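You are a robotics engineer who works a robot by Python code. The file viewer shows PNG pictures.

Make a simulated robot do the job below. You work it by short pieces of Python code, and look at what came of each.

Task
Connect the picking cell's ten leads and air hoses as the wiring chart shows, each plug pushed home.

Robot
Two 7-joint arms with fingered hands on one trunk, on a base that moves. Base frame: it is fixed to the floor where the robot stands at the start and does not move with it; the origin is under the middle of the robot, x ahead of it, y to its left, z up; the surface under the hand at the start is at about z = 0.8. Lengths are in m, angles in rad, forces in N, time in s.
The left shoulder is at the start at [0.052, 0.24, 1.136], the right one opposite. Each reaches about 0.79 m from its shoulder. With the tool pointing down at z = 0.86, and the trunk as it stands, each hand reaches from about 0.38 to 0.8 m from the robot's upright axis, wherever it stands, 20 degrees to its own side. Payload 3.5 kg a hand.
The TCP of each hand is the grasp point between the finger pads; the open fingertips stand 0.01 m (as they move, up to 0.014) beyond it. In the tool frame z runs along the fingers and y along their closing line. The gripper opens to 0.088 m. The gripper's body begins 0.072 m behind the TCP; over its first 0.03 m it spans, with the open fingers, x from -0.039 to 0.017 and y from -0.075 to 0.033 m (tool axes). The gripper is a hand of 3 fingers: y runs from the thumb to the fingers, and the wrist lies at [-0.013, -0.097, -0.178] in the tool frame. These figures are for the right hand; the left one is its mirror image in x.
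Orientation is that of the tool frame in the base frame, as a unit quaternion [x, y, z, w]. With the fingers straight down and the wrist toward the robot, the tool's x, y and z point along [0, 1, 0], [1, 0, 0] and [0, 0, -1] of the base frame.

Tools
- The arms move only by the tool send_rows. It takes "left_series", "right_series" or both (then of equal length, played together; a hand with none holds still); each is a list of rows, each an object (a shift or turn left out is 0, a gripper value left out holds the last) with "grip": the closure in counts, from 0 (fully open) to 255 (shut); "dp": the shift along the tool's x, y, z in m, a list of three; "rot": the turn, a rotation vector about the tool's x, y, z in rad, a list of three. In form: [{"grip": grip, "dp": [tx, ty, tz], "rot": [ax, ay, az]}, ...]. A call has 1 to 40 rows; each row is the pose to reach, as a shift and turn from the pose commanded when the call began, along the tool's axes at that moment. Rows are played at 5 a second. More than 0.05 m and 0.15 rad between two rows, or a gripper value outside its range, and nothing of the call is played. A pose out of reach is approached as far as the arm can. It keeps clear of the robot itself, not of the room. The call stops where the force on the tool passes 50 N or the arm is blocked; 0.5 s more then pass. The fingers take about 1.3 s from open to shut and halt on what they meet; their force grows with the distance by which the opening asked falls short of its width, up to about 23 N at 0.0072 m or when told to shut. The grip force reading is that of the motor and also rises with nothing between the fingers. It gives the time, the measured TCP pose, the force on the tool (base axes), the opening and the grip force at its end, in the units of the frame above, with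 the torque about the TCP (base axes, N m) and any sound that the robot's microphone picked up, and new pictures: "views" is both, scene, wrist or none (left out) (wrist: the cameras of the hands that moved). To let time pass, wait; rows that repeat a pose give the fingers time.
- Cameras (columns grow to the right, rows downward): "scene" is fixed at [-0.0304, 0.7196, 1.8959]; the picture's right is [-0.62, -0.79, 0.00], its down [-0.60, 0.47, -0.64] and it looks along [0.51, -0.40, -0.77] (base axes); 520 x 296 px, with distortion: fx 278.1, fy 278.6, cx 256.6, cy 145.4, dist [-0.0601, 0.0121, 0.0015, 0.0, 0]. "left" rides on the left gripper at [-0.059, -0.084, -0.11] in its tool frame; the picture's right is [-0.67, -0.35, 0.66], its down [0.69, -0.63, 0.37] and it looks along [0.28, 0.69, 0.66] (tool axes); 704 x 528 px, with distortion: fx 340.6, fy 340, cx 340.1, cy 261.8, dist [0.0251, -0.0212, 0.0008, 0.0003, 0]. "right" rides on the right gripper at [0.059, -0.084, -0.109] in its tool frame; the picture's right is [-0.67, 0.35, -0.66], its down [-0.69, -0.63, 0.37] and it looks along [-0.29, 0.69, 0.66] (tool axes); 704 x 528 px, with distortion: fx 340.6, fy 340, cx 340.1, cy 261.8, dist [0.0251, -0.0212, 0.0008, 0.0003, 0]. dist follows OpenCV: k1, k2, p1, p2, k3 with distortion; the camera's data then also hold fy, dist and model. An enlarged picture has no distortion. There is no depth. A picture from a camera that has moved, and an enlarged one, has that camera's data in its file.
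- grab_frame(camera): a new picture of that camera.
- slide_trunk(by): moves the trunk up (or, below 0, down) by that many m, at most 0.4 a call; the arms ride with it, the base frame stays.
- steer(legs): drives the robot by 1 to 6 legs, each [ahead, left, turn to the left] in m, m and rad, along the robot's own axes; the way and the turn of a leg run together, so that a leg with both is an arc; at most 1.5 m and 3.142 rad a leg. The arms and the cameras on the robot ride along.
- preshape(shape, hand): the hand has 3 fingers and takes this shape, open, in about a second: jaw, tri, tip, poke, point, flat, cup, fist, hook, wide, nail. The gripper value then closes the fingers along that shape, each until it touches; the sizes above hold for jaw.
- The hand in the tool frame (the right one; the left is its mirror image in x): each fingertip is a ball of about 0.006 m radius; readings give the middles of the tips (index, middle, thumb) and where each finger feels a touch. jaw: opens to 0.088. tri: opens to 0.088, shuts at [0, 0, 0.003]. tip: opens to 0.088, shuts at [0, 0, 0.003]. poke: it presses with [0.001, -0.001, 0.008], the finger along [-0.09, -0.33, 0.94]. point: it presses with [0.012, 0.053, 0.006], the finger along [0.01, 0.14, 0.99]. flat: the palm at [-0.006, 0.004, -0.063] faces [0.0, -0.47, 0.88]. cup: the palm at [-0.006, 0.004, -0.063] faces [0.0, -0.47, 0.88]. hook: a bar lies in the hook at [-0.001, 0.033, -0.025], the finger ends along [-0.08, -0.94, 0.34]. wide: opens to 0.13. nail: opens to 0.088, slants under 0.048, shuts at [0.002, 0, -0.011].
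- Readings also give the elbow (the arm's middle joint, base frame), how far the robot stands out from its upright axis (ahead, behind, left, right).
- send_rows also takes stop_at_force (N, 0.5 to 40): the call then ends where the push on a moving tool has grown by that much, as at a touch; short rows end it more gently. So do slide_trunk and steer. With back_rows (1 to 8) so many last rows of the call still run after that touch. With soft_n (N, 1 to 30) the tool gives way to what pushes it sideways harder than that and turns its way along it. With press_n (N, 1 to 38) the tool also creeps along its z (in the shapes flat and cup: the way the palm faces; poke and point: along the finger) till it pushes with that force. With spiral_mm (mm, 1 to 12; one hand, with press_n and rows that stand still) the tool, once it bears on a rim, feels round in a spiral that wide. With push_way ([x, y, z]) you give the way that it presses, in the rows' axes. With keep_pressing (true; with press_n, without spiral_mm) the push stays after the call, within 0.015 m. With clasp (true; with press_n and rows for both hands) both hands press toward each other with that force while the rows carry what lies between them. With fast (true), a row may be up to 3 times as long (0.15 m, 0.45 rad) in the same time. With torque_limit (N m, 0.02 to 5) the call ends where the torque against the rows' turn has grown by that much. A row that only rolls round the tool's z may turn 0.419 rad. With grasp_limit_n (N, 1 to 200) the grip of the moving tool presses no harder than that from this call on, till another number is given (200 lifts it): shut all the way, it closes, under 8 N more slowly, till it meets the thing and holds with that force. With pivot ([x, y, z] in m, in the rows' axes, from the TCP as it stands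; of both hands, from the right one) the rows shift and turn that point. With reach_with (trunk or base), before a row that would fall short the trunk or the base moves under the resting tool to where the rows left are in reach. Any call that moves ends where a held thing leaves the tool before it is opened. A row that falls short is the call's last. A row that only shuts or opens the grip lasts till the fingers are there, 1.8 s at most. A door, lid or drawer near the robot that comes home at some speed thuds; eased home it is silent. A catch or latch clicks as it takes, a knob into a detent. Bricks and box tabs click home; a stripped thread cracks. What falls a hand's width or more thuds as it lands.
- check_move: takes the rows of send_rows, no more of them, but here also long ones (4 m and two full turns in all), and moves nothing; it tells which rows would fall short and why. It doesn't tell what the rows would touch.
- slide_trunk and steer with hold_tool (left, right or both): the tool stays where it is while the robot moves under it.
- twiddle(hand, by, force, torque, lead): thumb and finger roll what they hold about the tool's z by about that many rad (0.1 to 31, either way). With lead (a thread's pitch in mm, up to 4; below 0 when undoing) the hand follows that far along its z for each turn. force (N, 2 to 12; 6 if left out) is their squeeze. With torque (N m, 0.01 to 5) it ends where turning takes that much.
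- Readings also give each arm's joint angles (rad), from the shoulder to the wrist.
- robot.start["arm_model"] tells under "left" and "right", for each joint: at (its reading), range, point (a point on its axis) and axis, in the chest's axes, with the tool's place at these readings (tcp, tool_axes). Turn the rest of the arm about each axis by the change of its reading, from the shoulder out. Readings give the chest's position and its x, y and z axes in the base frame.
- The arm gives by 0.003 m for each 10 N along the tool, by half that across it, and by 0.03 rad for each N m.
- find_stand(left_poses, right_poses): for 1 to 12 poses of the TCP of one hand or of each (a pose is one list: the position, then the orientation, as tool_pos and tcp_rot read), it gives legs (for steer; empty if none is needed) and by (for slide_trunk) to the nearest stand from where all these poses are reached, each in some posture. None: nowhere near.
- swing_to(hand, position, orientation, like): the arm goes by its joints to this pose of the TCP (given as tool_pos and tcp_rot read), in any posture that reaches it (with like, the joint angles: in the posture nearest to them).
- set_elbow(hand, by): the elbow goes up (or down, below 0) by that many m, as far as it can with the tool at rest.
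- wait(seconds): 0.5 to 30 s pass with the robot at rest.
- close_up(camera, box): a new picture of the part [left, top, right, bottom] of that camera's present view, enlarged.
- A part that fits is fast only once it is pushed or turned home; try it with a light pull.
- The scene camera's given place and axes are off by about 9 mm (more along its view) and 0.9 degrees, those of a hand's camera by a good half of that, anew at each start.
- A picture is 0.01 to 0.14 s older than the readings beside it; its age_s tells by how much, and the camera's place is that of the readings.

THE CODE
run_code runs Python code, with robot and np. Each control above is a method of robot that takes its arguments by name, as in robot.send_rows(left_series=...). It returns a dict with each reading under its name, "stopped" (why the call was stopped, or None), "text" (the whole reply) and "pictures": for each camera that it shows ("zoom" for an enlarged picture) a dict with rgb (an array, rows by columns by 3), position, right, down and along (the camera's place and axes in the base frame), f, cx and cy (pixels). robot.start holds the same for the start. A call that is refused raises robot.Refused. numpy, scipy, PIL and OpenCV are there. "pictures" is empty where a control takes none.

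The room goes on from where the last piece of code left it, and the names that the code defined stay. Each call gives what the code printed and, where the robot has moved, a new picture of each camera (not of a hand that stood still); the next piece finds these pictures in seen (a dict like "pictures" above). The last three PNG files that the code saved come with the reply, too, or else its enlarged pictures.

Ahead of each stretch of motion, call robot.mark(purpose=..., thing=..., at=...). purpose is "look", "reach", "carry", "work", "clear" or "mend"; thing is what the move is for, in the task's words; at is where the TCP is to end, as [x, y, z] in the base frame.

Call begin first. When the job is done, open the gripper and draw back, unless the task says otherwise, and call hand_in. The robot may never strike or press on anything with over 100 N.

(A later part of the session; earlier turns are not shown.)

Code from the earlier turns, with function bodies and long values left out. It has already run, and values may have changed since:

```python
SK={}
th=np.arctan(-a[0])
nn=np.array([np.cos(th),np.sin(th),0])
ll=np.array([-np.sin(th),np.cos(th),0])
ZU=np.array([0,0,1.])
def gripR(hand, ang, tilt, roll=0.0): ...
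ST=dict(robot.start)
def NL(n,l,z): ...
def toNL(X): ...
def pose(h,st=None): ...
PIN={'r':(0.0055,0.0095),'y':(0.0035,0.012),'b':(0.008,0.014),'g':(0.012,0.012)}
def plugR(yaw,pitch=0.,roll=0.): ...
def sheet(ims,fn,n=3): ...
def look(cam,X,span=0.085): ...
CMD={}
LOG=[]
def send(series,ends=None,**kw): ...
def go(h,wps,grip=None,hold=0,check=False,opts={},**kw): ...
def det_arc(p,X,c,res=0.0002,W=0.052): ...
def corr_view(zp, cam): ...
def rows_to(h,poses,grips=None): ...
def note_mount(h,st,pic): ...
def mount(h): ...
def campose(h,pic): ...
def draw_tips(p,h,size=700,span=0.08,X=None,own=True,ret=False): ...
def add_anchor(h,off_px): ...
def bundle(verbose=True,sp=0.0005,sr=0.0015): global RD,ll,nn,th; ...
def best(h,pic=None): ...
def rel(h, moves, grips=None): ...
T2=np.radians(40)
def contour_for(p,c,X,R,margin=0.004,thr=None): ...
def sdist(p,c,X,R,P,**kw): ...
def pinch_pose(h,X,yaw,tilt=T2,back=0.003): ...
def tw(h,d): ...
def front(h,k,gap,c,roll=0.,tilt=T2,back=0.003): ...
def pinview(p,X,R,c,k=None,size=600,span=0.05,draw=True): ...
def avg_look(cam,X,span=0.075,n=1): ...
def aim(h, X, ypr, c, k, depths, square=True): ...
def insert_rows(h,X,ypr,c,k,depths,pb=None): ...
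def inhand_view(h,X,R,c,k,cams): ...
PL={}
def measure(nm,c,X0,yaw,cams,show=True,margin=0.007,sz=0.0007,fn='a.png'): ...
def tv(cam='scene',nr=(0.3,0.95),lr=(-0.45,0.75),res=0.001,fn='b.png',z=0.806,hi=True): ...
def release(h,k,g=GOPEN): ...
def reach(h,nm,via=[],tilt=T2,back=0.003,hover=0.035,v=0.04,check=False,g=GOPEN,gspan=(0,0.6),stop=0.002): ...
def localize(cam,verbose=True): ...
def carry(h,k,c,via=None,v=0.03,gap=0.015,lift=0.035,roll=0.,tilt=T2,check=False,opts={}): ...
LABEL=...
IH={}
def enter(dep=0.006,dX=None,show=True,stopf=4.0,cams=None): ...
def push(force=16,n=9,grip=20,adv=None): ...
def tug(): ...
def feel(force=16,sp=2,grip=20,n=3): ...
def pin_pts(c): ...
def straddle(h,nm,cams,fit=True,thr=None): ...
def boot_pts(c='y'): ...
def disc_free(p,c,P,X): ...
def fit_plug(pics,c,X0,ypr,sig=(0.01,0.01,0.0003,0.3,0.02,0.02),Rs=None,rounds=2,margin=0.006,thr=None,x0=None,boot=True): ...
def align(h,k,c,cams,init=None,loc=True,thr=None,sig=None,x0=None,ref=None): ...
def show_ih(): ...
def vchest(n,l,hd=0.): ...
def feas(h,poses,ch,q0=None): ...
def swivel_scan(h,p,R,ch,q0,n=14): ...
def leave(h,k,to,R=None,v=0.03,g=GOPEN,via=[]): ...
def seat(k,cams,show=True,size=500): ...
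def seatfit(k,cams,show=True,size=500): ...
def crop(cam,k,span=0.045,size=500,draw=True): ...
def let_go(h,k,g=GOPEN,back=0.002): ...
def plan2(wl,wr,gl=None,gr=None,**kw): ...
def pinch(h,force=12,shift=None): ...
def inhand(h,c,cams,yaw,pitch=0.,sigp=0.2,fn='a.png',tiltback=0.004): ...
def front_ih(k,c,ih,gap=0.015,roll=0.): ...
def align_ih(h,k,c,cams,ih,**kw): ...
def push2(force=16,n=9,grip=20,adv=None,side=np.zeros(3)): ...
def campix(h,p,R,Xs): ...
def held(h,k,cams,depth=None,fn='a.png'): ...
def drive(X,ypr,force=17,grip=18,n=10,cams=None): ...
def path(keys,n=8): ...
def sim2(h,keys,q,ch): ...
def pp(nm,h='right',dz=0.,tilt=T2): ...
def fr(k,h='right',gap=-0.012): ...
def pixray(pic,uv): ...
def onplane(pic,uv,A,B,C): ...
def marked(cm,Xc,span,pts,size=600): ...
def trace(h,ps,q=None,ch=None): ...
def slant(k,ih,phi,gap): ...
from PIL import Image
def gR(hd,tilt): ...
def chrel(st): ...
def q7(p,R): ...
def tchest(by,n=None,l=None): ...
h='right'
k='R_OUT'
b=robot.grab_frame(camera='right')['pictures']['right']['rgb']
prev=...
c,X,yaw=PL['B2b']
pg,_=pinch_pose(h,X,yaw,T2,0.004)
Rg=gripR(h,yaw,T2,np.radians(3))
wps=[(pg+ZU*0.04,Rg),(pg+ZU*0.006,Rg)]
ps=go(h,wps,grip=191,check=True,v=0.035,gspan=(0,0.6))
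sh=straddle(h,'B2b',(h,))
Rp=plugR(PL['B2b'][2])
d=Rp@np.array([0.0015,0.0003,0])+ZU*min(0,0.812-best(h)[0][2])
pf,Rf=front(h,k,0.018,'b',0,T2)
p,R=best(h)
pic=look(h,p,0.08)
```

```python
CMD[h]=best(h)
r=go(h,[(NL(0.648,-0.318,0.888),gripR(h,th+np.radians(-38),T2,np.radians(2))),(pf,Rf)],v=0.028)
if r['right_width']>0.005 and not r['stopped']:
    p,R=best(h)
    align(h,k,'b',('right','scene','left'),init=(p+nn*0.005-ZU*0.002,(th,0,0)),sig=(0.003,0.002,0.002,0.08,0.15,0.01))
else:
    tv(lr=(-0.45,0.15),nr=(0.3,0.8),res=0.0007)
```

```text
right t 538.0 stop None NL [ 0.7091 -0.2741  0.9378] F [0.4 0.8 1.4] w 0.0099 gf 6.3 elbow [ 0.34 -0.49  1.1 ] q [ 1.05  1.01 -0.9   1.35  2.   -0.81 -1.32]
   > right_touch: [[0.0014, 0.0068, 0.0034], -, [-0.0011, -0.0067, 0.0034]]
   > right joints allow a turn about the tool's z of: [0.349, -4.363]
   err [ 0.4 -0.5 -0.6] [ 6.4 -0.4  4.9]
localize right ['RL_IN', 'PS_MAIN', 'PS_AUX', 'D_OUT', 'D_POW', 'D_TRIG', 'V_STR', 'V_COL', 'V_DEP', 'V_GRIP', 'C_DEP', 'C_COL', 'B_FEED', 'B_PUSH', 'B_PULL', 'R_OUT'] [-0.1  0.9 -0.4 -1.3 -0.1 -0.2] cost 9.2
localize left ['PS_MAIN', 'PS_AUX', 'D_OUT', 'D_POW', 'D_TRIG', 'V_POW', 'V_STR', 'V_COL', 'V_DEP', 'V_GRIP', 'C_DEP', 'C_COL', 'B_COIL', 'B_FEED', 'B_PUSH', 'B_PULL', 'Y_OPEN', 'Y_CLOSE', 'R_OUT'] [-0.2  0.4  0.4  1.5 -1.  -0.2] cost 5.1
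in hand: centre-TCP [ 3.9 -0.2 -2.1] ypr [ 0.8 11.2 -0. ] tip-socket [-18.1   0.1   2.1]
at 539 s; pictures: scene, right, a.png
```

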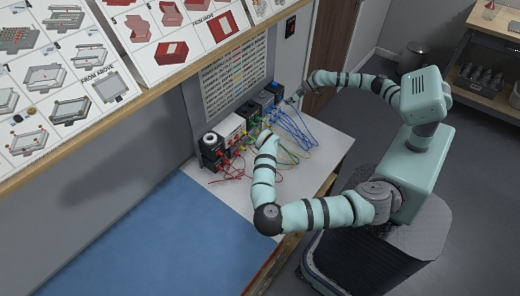

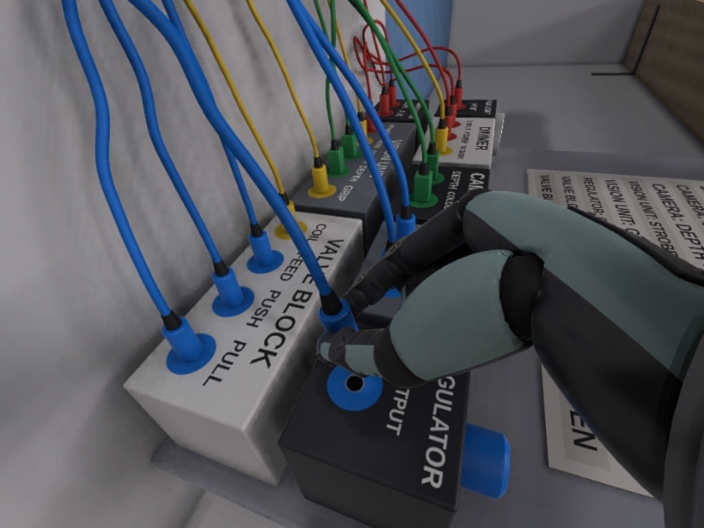

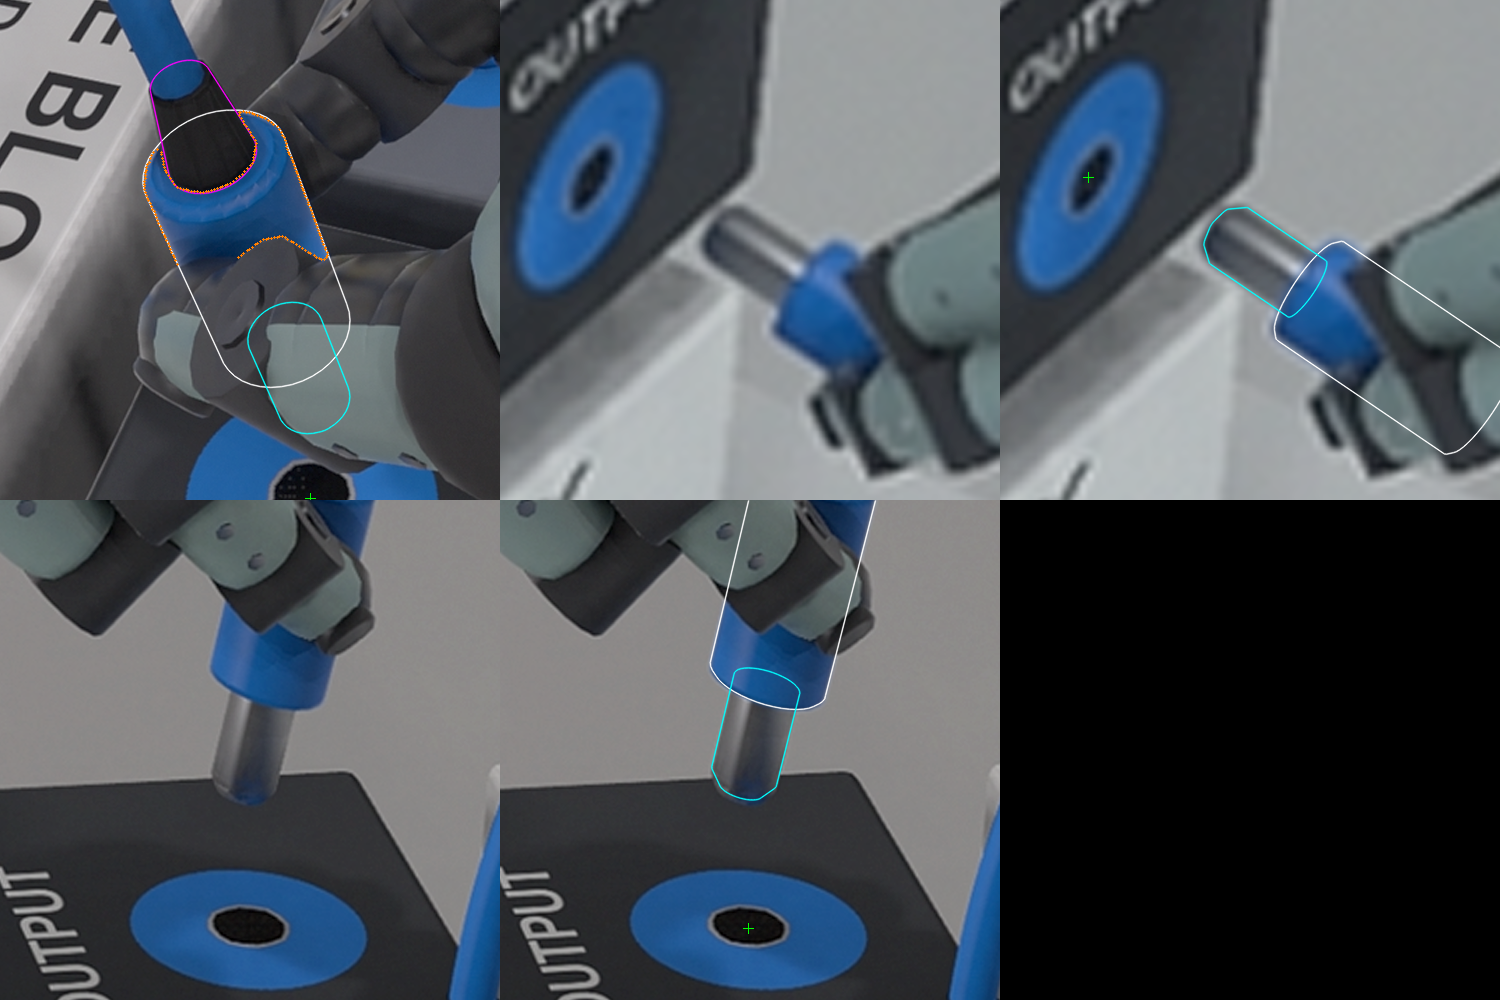

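```python
robot.mark(purpose='work',thing='blue hose plug into '+LABEL[k],at=[float(v) for v in SK[k]-nn*0.016])
mv=[]
for fw,dn in [(4,0.8),(9,1.8),(13.5,2.3),(16.3,2.4),(18.1,2.4),(19.4,2.3),(20.7,1.9),(22.0,1.1),(23.3,0.2),(24.6,-0.6)]:
    mv.append(nn*fw/1000-ZU*dn/1000-ll*0.0001)
r=send({h:rel(h,mv)},stop_at_force=4.0)
IH['depth']=0.003
X,ypr=held(h,k,('right','scene','left'))
```

```text
right t 541.1 stop stopped in row 10 (right hand): the force on the tool changed by as much as was asked; the commanded pose now lies on the row's line, as far along as the tool got NL [ 0.7299 -0.2757  0.9362] F [ 0.1 -0.2 -1. ] w 0.0103 gf 9.7 elbow [ 0.35 -0.46  1.1 ] q [ 1.09  0.93 -0.88  1.22  2.04 -0.87 -1.39]
   > right_touch: [[0.0014, 0.0073, 0.0032], -, [-0.0014, -0.0064, 0.0035]]
   > right joints allow a turn about the tool's z of: [0.524, -4.363]
   > stopped in row 10 (right hand): the force on the tool changed by as much as was asked; the commanded pose now lies on the row's line, as far along as the tool got
R_OUT shoulder - socket [-10.1  -0.2  -1.7] tip [3.7 0.1 0.4] ypr [ 1.4  8.3 -0. ]
at 541 s; pictures: scene, right, a.png
```

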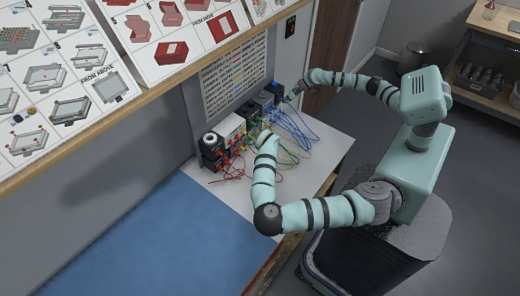

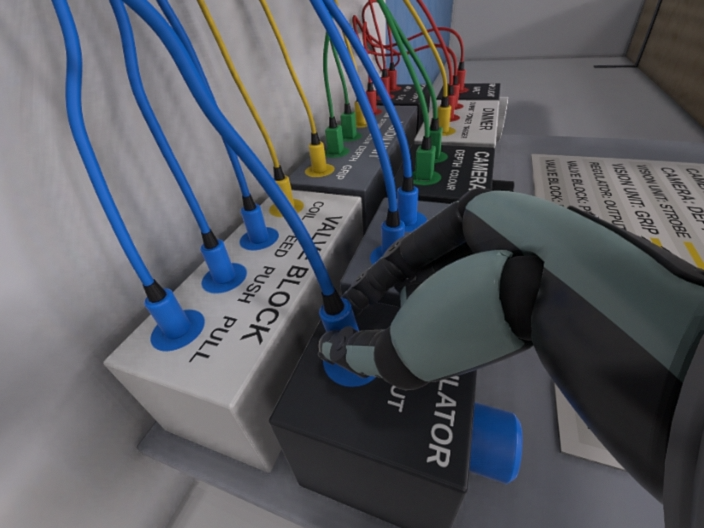

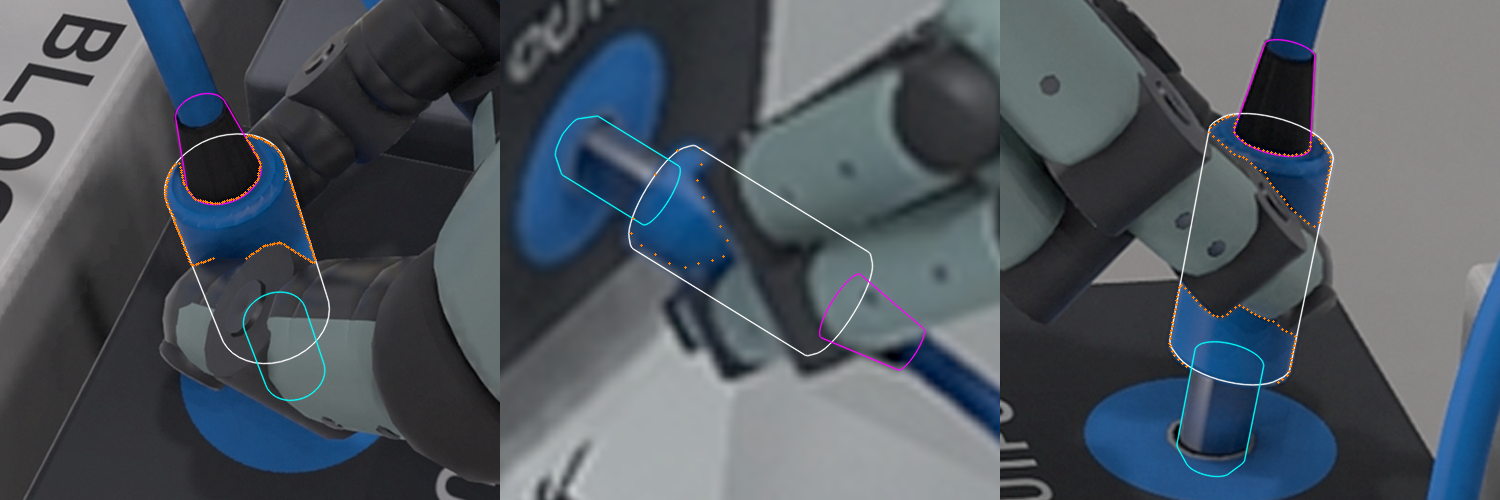

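```python
IH['depth']=0.0037
ok=push2(17,n=10,grip=18,side=ZU*0.0029-ll*0.0003); print('snap' if ok else 'NO SNAP')
X,ypr=held(h,k,('right','scene','left'),depth=PIN['b'][1]-(0 if ok else 0.003))
```

```text
right t 543.4 stop None NL [ 0.7464 -0.2747  0.9407] F [-9.2 -1.2  0.1] w 0.0103 gf 18.1 elbow [ 0.36 -0.45  1.1 ] q [ 1.13  0.87 -0.86  1.09  2.07 -0.92 -1.44]
   > left_mean force: [0.12, 0.17, -0.08]
   > right_mean force: [-9.46, -2.48, 0.59]
   > right_touch: [[0.0018, 0.0083, 0.0032], -, [0.0017, -0.0051, 0.0019]]
   > right joints allow a turn about the tool's z of: [0.524, -4.363]
   > heard: snap
TCP to face 10.7 tips [0.0022, 0.008, 0.0022] [0.0014, -0.0075, 0.0006]
snap
R_OUT shoulder - socket [-0.1 -0.6 -0. ] tip [13.9 -0.8  0.4] ypr [-0.7  1.5 -0. ]
at 543 s; pictures: scene, right, a.png
```

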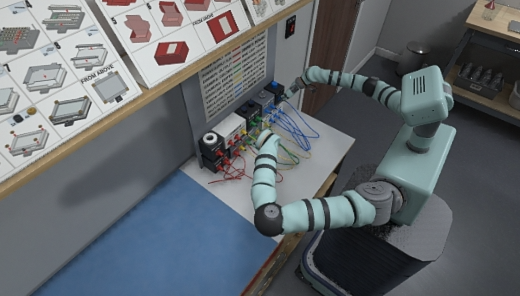

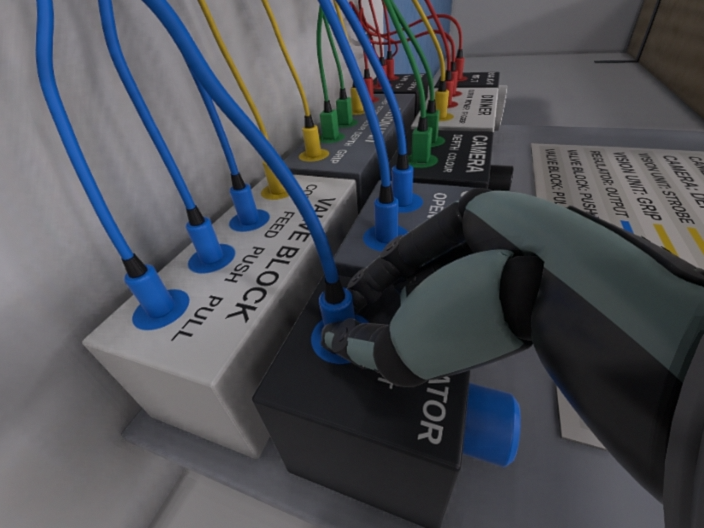

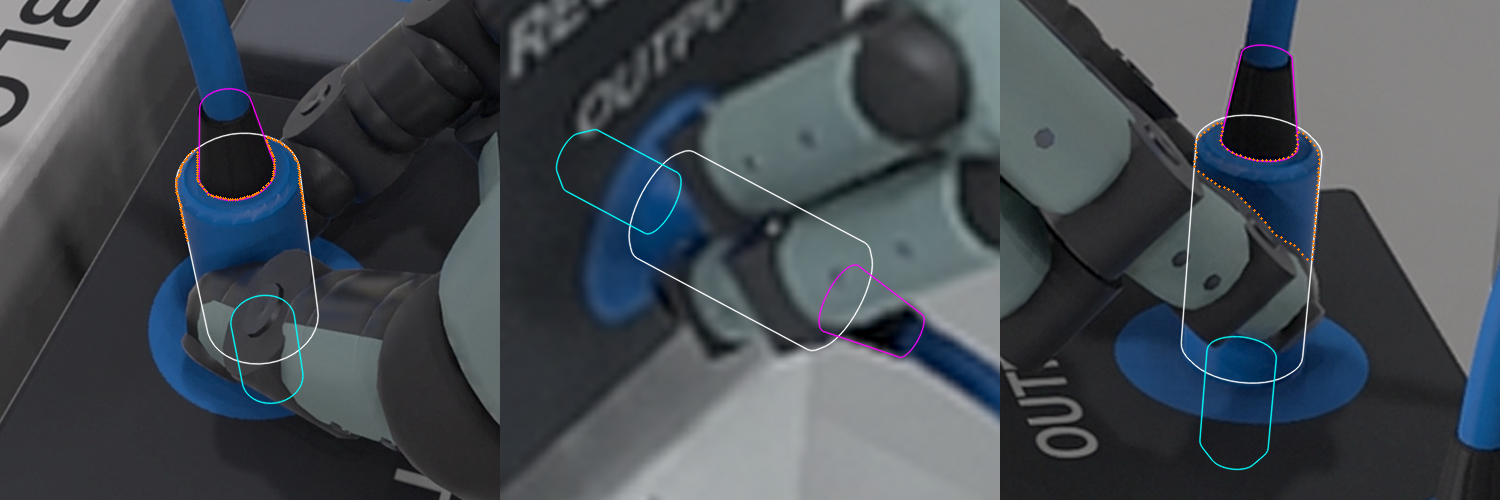

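```python
r=let_go(h,k)
localize('right'); localize('left'); localize('scene')
ks=['R_OUT','Y_CLOSE','Y_OPEN','B_PULL','B_PUSH','B_FEED','B_COIL','C_COL','C_DEP','V_GRIP','V_DEP','V_COL']
sheet([crop('right',k_,size=400,draw=False) for k_ in ks],'a.png',4)
ks2=['R_OUT','Y_CLOSE','Y_OPEN','C_COL','C_DEP','D_TRIG','D_POW','D_OUT','V_GRIP','V_DEP','V_COL','V_STR','V_POW','PS_AUX','PS_MAIN']
ims=[]
for k_ in ks2:
    try: ims.append(crop('left',k_,size=380,draw=False))
    except Exception as e: print(k_,e)
sheet(ims,'b.png',4)
```

```text
right t 545.4 stop None NL [ 0.7311 -0.2759  0.9594] F [0.  0.8 0.1] w 0.0223 gf 0.1 elbow [ 0.35 -0.47  1.11] q [ 1.11  0.96 -0.87  1.25  2.04 -0.9  -1.34]
   > right joints allow a turn about the tool's z of: [0.524, -4.363]
localize right ['PS_AUX', 'D_OUT', 'D_POW', 'D_TRIG', 'V_POW', 'V_DEP', 'V_GRIP', 'C_DEP', 'C_COL', 'B_COIL', 'B_FEED', 'B_PUSH', 'B_PULL', 'Y_OPEN', 'Y_CLOSE', 'R_OUT'] [ 0.   0.6 -0.1 -0.   0.3 -0.1] cost 6.6
localize left ['PS_MAIN', 'PS_AUX', 'D_OUT', 'D_POW', 'D_TRIG', 'V_POW', 'V_STR', 'V_COL', 'V_DEP', 'V_GRIP', 'C_DEP', 'C_COL', 'B_COIL', 'B_FEED', 'B_PUSH', 'B_PULL', 'Y_OPEN', 'Y_CLOSE', 'R_OUT'] [-1.1  1.1 -0.8  1.2 -0.6  1.4] cost 7.8
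localize scene ['RL_IN', 'PS_MAIN', 'V_GRIP', 'C_DEP', 'B_COIL', 'Y_OPEN', 'R_OUT'] [-0.  -0.  -0.1  0.1 -0.1  0.3] cost 2.1
at 545 s; pictures: scene, right, a.png, b.png
```

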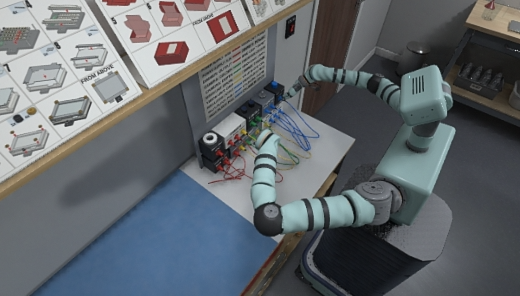

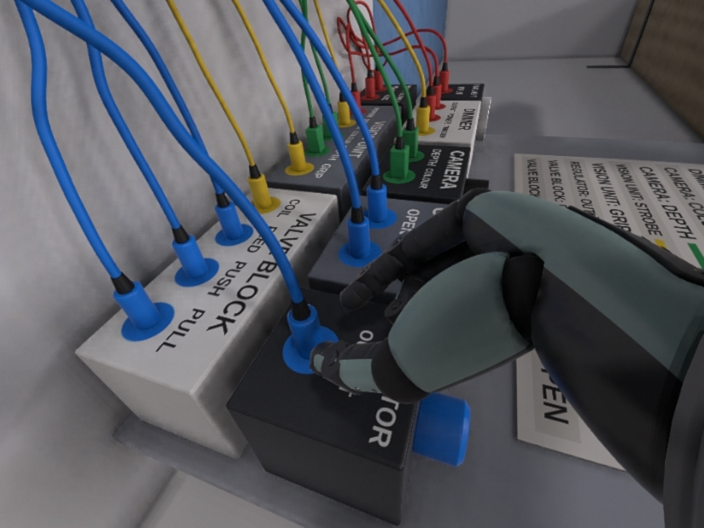

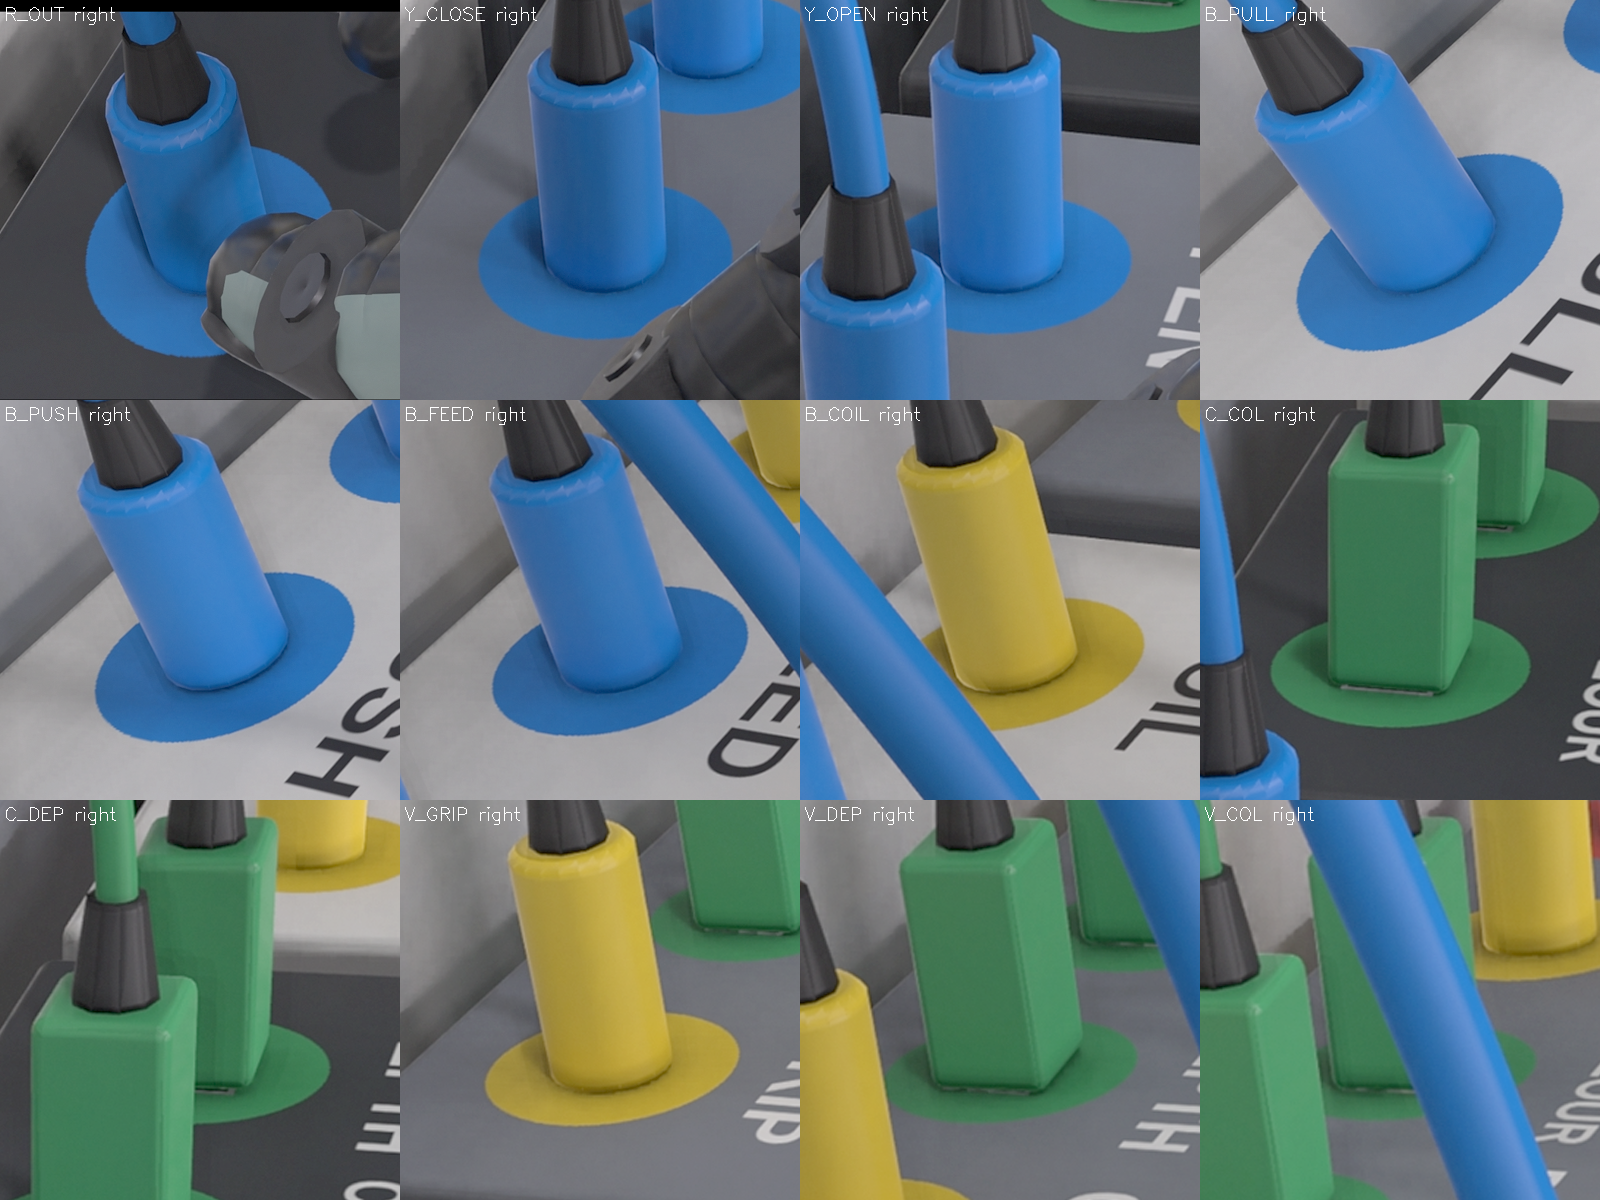

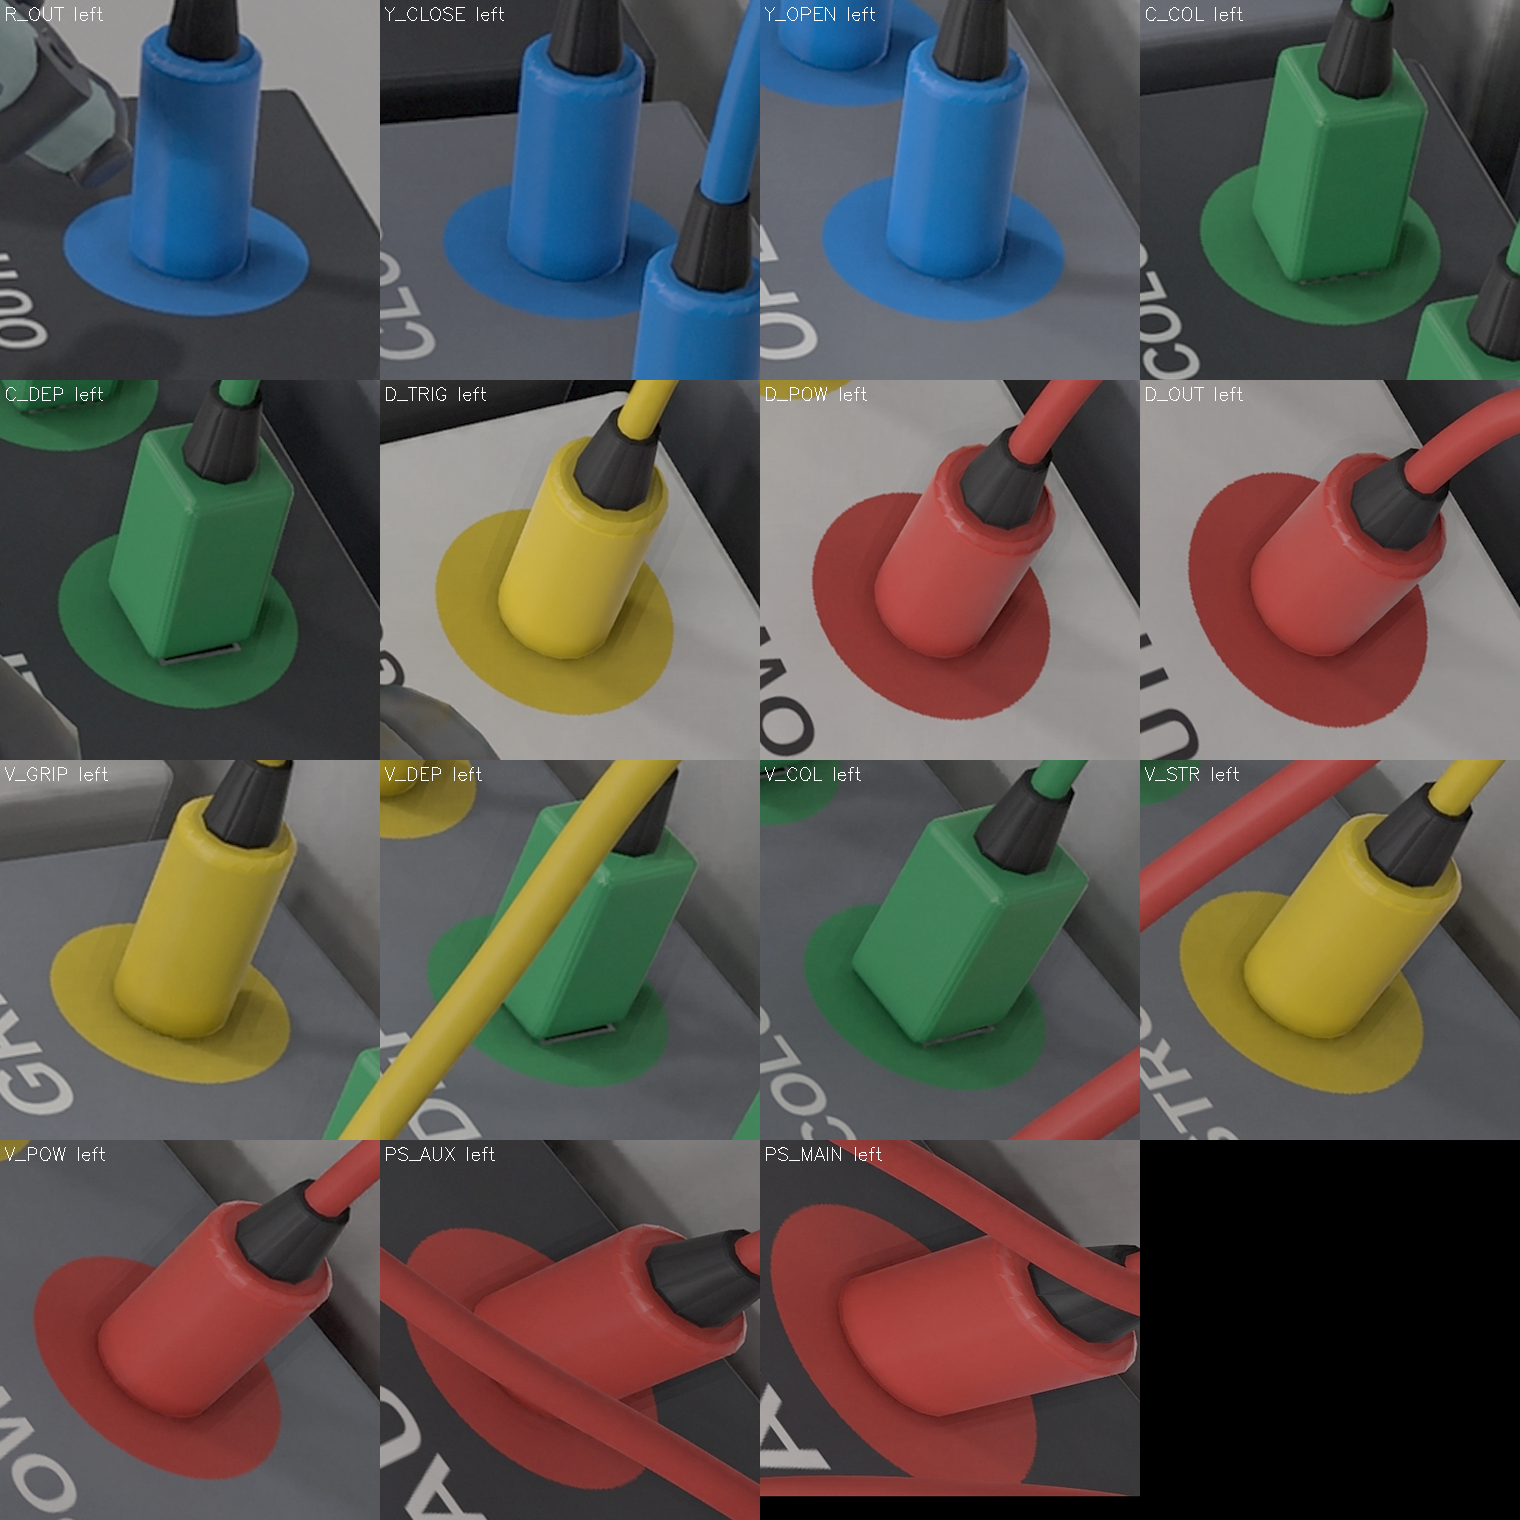

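```python
for k_ in SK:
    cams={'RL_IN':('right','scene'),'PS_MAIN':('left','scene'),'PS_AUX':('left','scene')}.get(k_,('right','left','scene'))
    try: seatfit(k_,cams,show=False)
    except Exception as e: print(k_,'ERR',e)
z=robot.close_up(camera='scene',box=[192,25,275,128])['pictures']['zoom']['rgb']; Image.fromarray(z).resize((int(83*11),int(103*11)),Image.LANCZOS).save('a.png')
sheet([crop('scene',k_,size=400,draw=True) for k_ in ('RL_IN','PS_MAIN','PS_AUX')]+[crop('right',k_,size=400,draw=True) for k_ in ('RL_IN','D_OUT','D_TRIG')],'b.png',3)
```

```text
RL_IN shoulder - socket [ 0.2 -0.8  0. ] ypr [-2.3 -0.4 -0. ]
PS_MAIN shoulder - socket [-5.   0.3  0.6] ypr [ 2.   1.5 -0. ]
PS_AUX shoulder - socket [-0.4  0.2  1.3] ypr [-2.4  2.8 -0. ]
D_OUT shoulder - socket [-4.3 -0.6  0.2] ypr [-0.8  4.2  0. ]
D_POW shoulder - socket [ 0.  -0.1 -0. ] ypr [-0.8 -0.5 -0. ]
D_TRIG shoulder - socket [ 0.  -0.1  0. ] ypr [-0.4  0.5 -0. ]
V_POW shoulder - socket [ 0.1 -0.1  0.3] ypr [-0.3  1.2  0. ]
V_STR shoulder - socket [-0.2  0.   0.1] ypr [-0.4  0.3  0. ]
V_COL shoulder - socket [-0.7 -1.1 -1.3] ypr [-3.  -4.   3.9]
V_DEP shoulder - socket [-0.8 -0.2 -0.3] ypr [ 0.1 -2.2  3.7]
V_GRIP shoulder - socket [-0.3  0.   0.1] ypr [0.2 0.5 0. ]
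C_DEP shoulder - socket [-0.5 -0.2  0.2] ypr [0.2 0.7 0.9]
C_COL shoulder - socket [-0.1  0.2  0.2] ypr [0.1 0.7 0.9]
B_COIL shoulder - socket [-0.3 -0.1  0. ] ypr [-0.2  0.7  0. ]
B_FEED shoulder - socket [0.1 0.  0.2] ypr [-0.2  0.4  0. ]
B_PUSH shoulder - socket [-0.5  0.2  0.2] ypr [-0.4 -0.2 -0. ]
B_PULL shoulder - socket [-0.   0.   0.2] ypr [ 0.   0.8 -0. ]
Y_OPEN shoulder - socket [-0.1 -0.   0. ] ypr [-0.1  0.8 -0. ]
Y_CLOSE shoulder - socket [0.  0.1 0.1] ypr [-0.7  0.3 -0. ]
R_OUT shoulder - socket [-0.  -0.   0.1] ypr [0.2 1.5 0. ]
at 545 s; pictures: a.png, b.png
```

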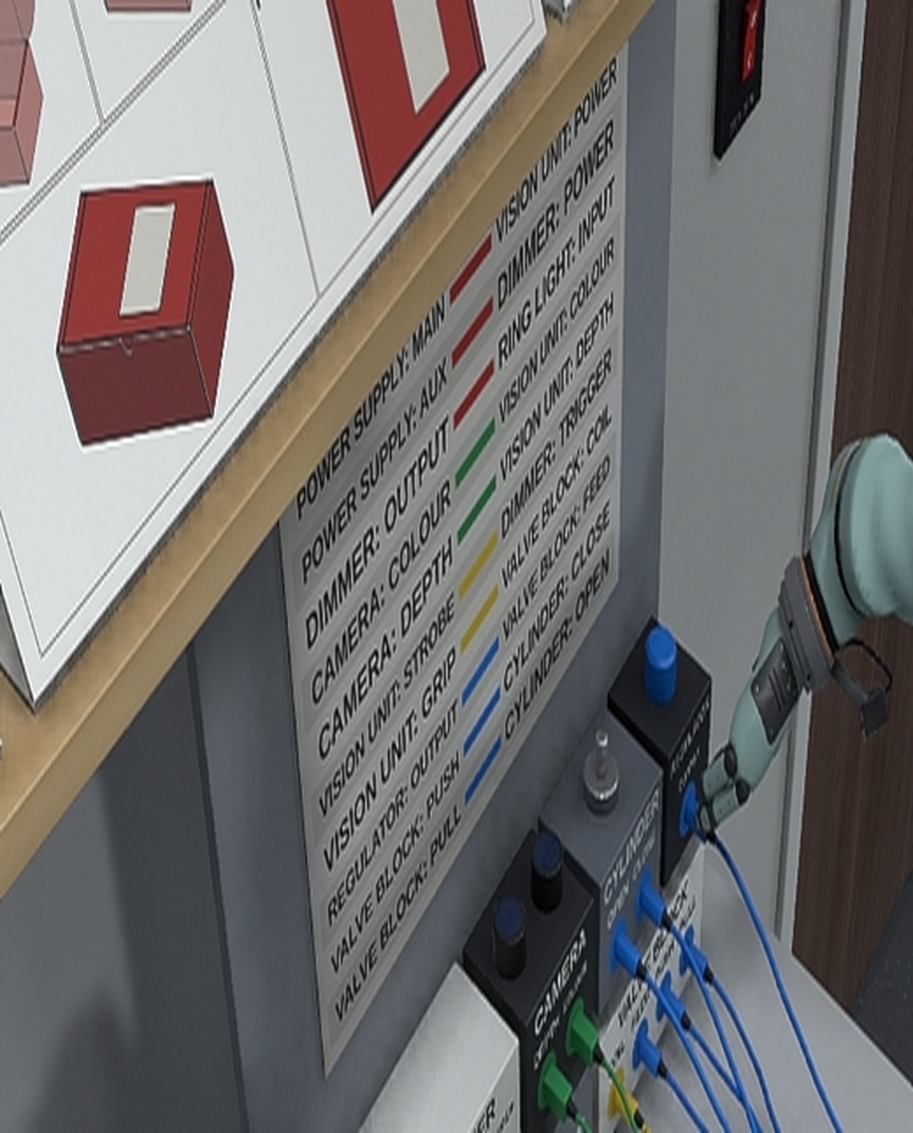

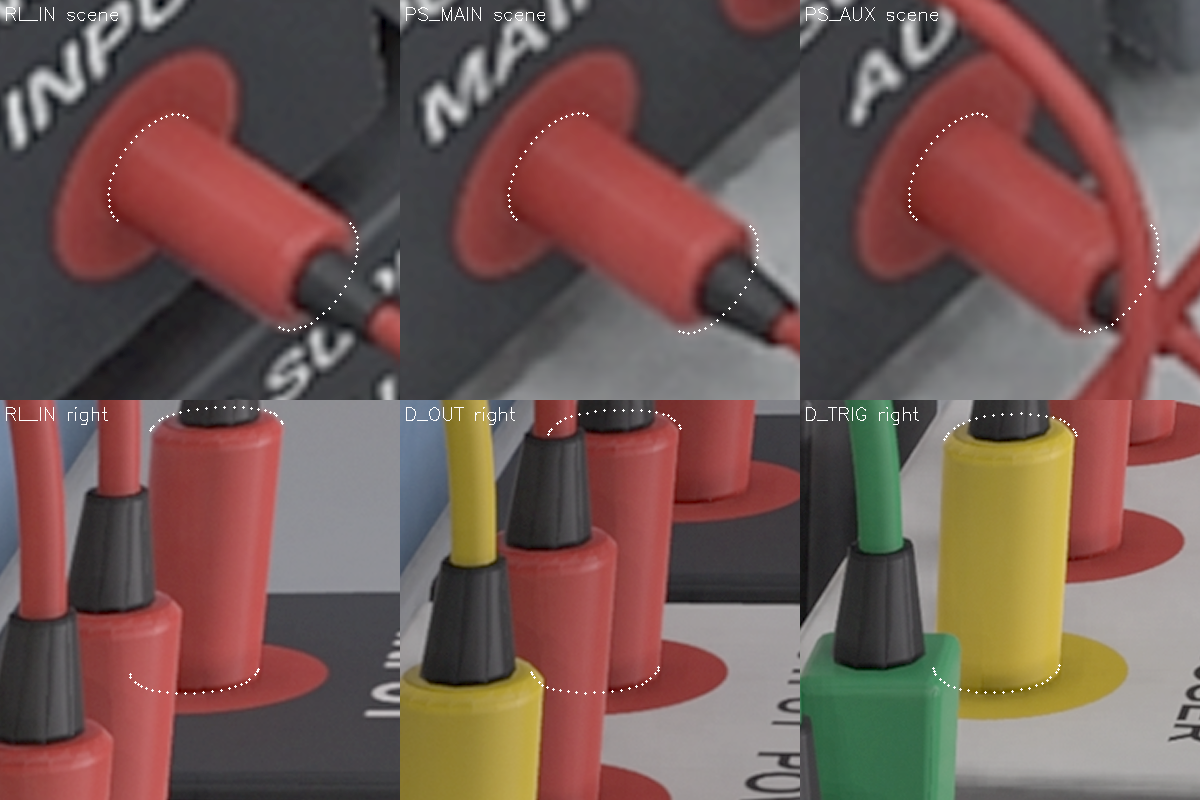

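```python
ims=[]
for k_,cams in (('D_OUT',('left',)),('PS_MAIN',('scene',)),('V_COL',('left',)),('V_DEP',('right',)),('B_PUSH',('right',))):
    ims+=seatfit(k_,cams,show=False)
ims.append(crop('left','PS_MAIN',span=0.06,size=500,draw=True))
sheet(ims,'a.png',3)
```

```text
D_OUT shoulder - socket [ 0.7  0.5 -0.1] ypr [ 1.1  0.3 -0. ]
PS_MAIN shoulder - socket [ 0.3 -0.2  0.4] ypr [-0.1  1.6 -0. ]
V_COL shoulder - socket [-0.4  0.2  0.4] ypr [-0.2 -0.3  0.2]
V_DEP shoulder - socket [-0.9 -0.7 -0.1] ypr [ 1.1 -3.3  4.5]
B_PUSH shoulder - socket [ 0.2 -0.   0.3] ypr [-2.2  1.8 -0. ]
at 545 s; pictures: a.png
```

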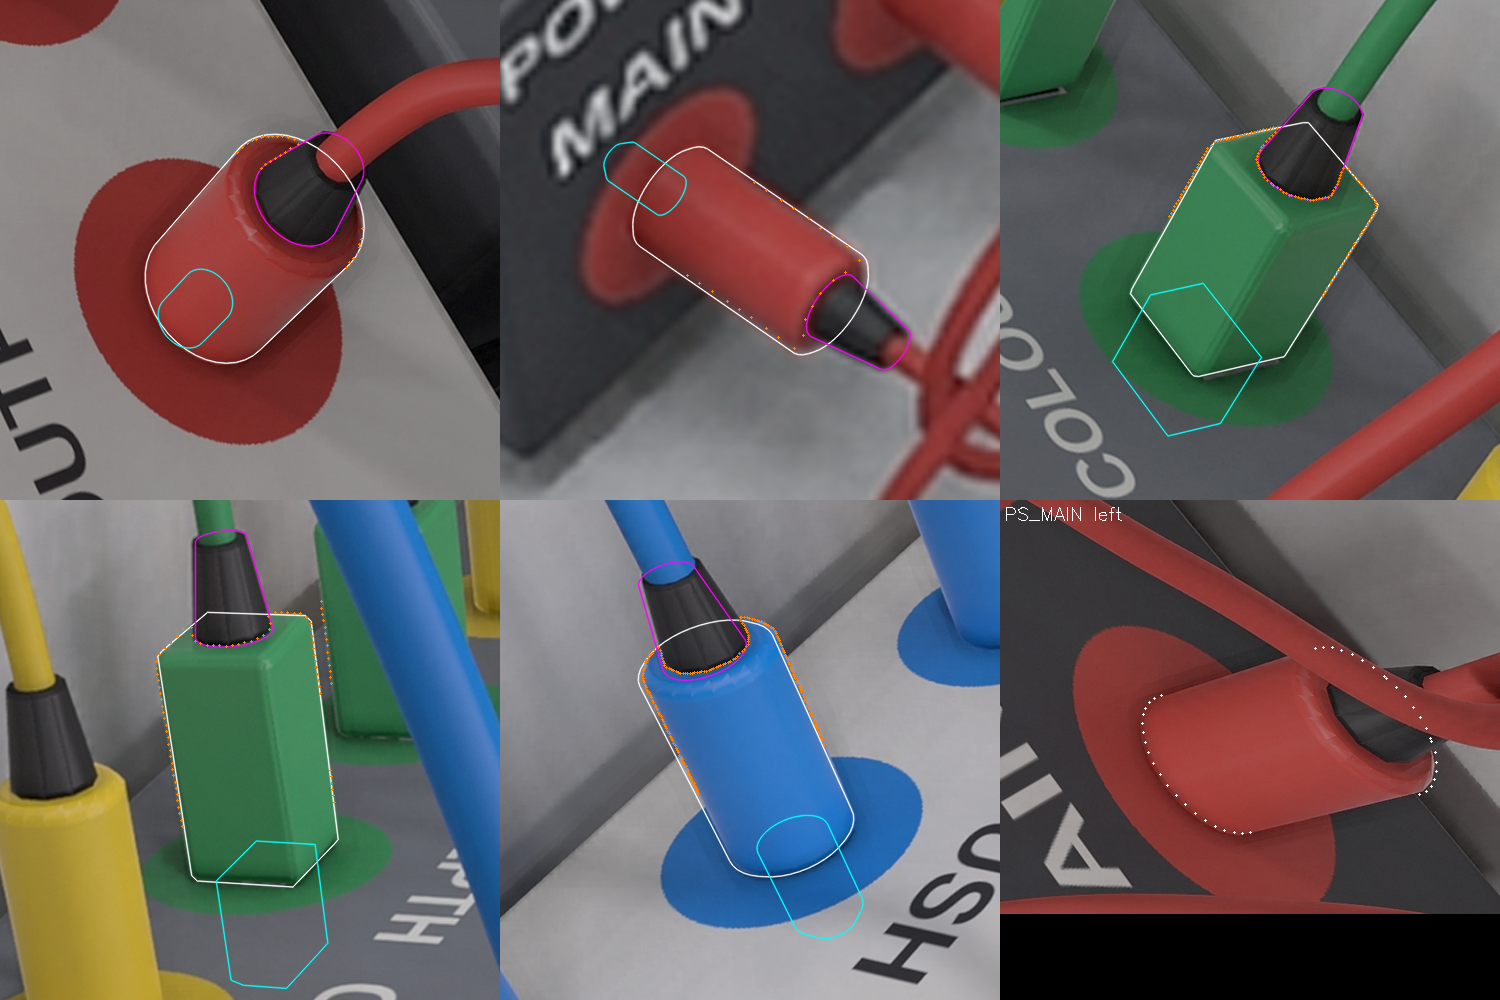

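```python
for r_ in LOG:
    if 'heard' in r_['text']:
        print(r_['clock'],[ln for ln in r_['text'].split('\n') if 'heard' in ln],np.round(toNL(np.array(r_['right_tool_pos'])),3),np.round(toNL(np.array(r_['left_tool_pos'])),3))
ims=[]
for k_ in ('B_FEED','B_PUSH','B_PULL'):
    ims+=seatfit(k_,('right',),show=False)
for k_ in ('B_FEED','B_PUSH','B_PULL'):
    ims+=seatfit(k_,('left',),show=False)
for k_ in ('B_FEED','B_PUSH','B_PULL'):
    ims+=seatfit(k_,('scene',),show=False)
sheet(ims,'a.png',3)
```

```text
33.0 ['heard: snap'] [ 0.743 -0.152  0.844] [0.485 0.398 1.128]
66.0 ['heard: snap'] [ 0.744 -0.078  0.842] [0.485 0.399 1.128]
83.6 ['heard: snap'] [ 0.741 -0.037  0.841] [0.484 0.398 1.128]
100.3 ['heard: snap'] [ 0.741 -0.035  0.942] [0.485 0.398 1.128]
124.5 ['heard: snap'] [0.745 0.097 0.843] [0.48  1.017 1.128]
158.9 ['heard: snap'] [ 0.672 -0.05   1.001] [0.744 0.208 0.843]
189.8 ['heard: snap'] [ 0.741 -0.079  0.942] [0.682 0.284 1.028]
203.2 ['heard: snap'] [ 0.682 -0.197  0.901] [0.747 0.007 0.842]
227.6 ['heard: snap'] [0.743 0.052 0.84 ] [0.68  0.401 0.98 ]
244.3 ['heard: snap'] [0.743 0.035 0.941] [0.681 0.402 0.981]
260.9 ['heard: snap'] [0.743 0.164 0.842] [0.679 0.403 0.98 ]
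276.0 ['heard: snap'] [0.744 0.078 0.944] [0.679 0.402 0.98 ]
307.5 ['heard: snap'] [ 0.66  -0.192  1.043] [0.722 0.122 0.938]
323.4 ['heard: snap'] [ 0.661 -0.191  1.04 ] [0.741 0.198 0.943]
338.5 ['heard: snap'] [ 0.741 -0.152  0.941] [0.66  0.313 1.03 ]
357.4 ['heard: snap'] [ 0.741 -0.285  0.842] [0.591 0.264 1.032]
404.9 ['heard: snap'] [ 0.744 -0.197  0.841] [0.592 0.263 1.032]
440.7 ['heard: snap'] [ 0.745 -0.242  0.843] [ 0.62  -0.089  1.04 ]
510.4 ['heard: snap'] [ 0.746 -0.192  0.943] [0.616 0.102 1.03 ]
529.1 ['heard: thud'] [ 0.628 -0.298  0.91 ] [0.616 0.101 1.031]
543.4 ['heard: snap'] [ 0.746 -0.275  0.941] [0.616 0.101 1.031]
B_FEED shoulder - socket [ 0.5 -0.2  0.4] ypr [-2.  2. -0.]
B_PUSH shoulder - socket [0.2 0.  0.3] ypr [-2.2  1.8 -0. ]
B_PULL shoulder - socket [ 0.5 -0.2  0.6] ypr [-1.2  3.   0. ]
B_FEED shoulder - socket [0.5 0.4 0.3] ypr [1.8 1.4 0. ]
B_PUSH shoulder - socket [0.1 0.3 0.2] ypr [ 1.9  1.  -0. ]
B_PULL shoulder - socket [0.5 0.3 0.3] ypr [ 2.3  1.6 -0. ]
B_FEED shoulder - socket [ 0.2 -0.1  0.2] ypr [0.2 0.4 0. ]
B_PUSH shoulder - socket [-0.5  0.2 -0. ] ypr [ 0.6  0.2 -0. ]
B_PULL shoulder - socket [-0.5  0.2 -0.2] ypr [ 0.1  0.2 -0. ]
at 545 s; pictures: a.png
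```

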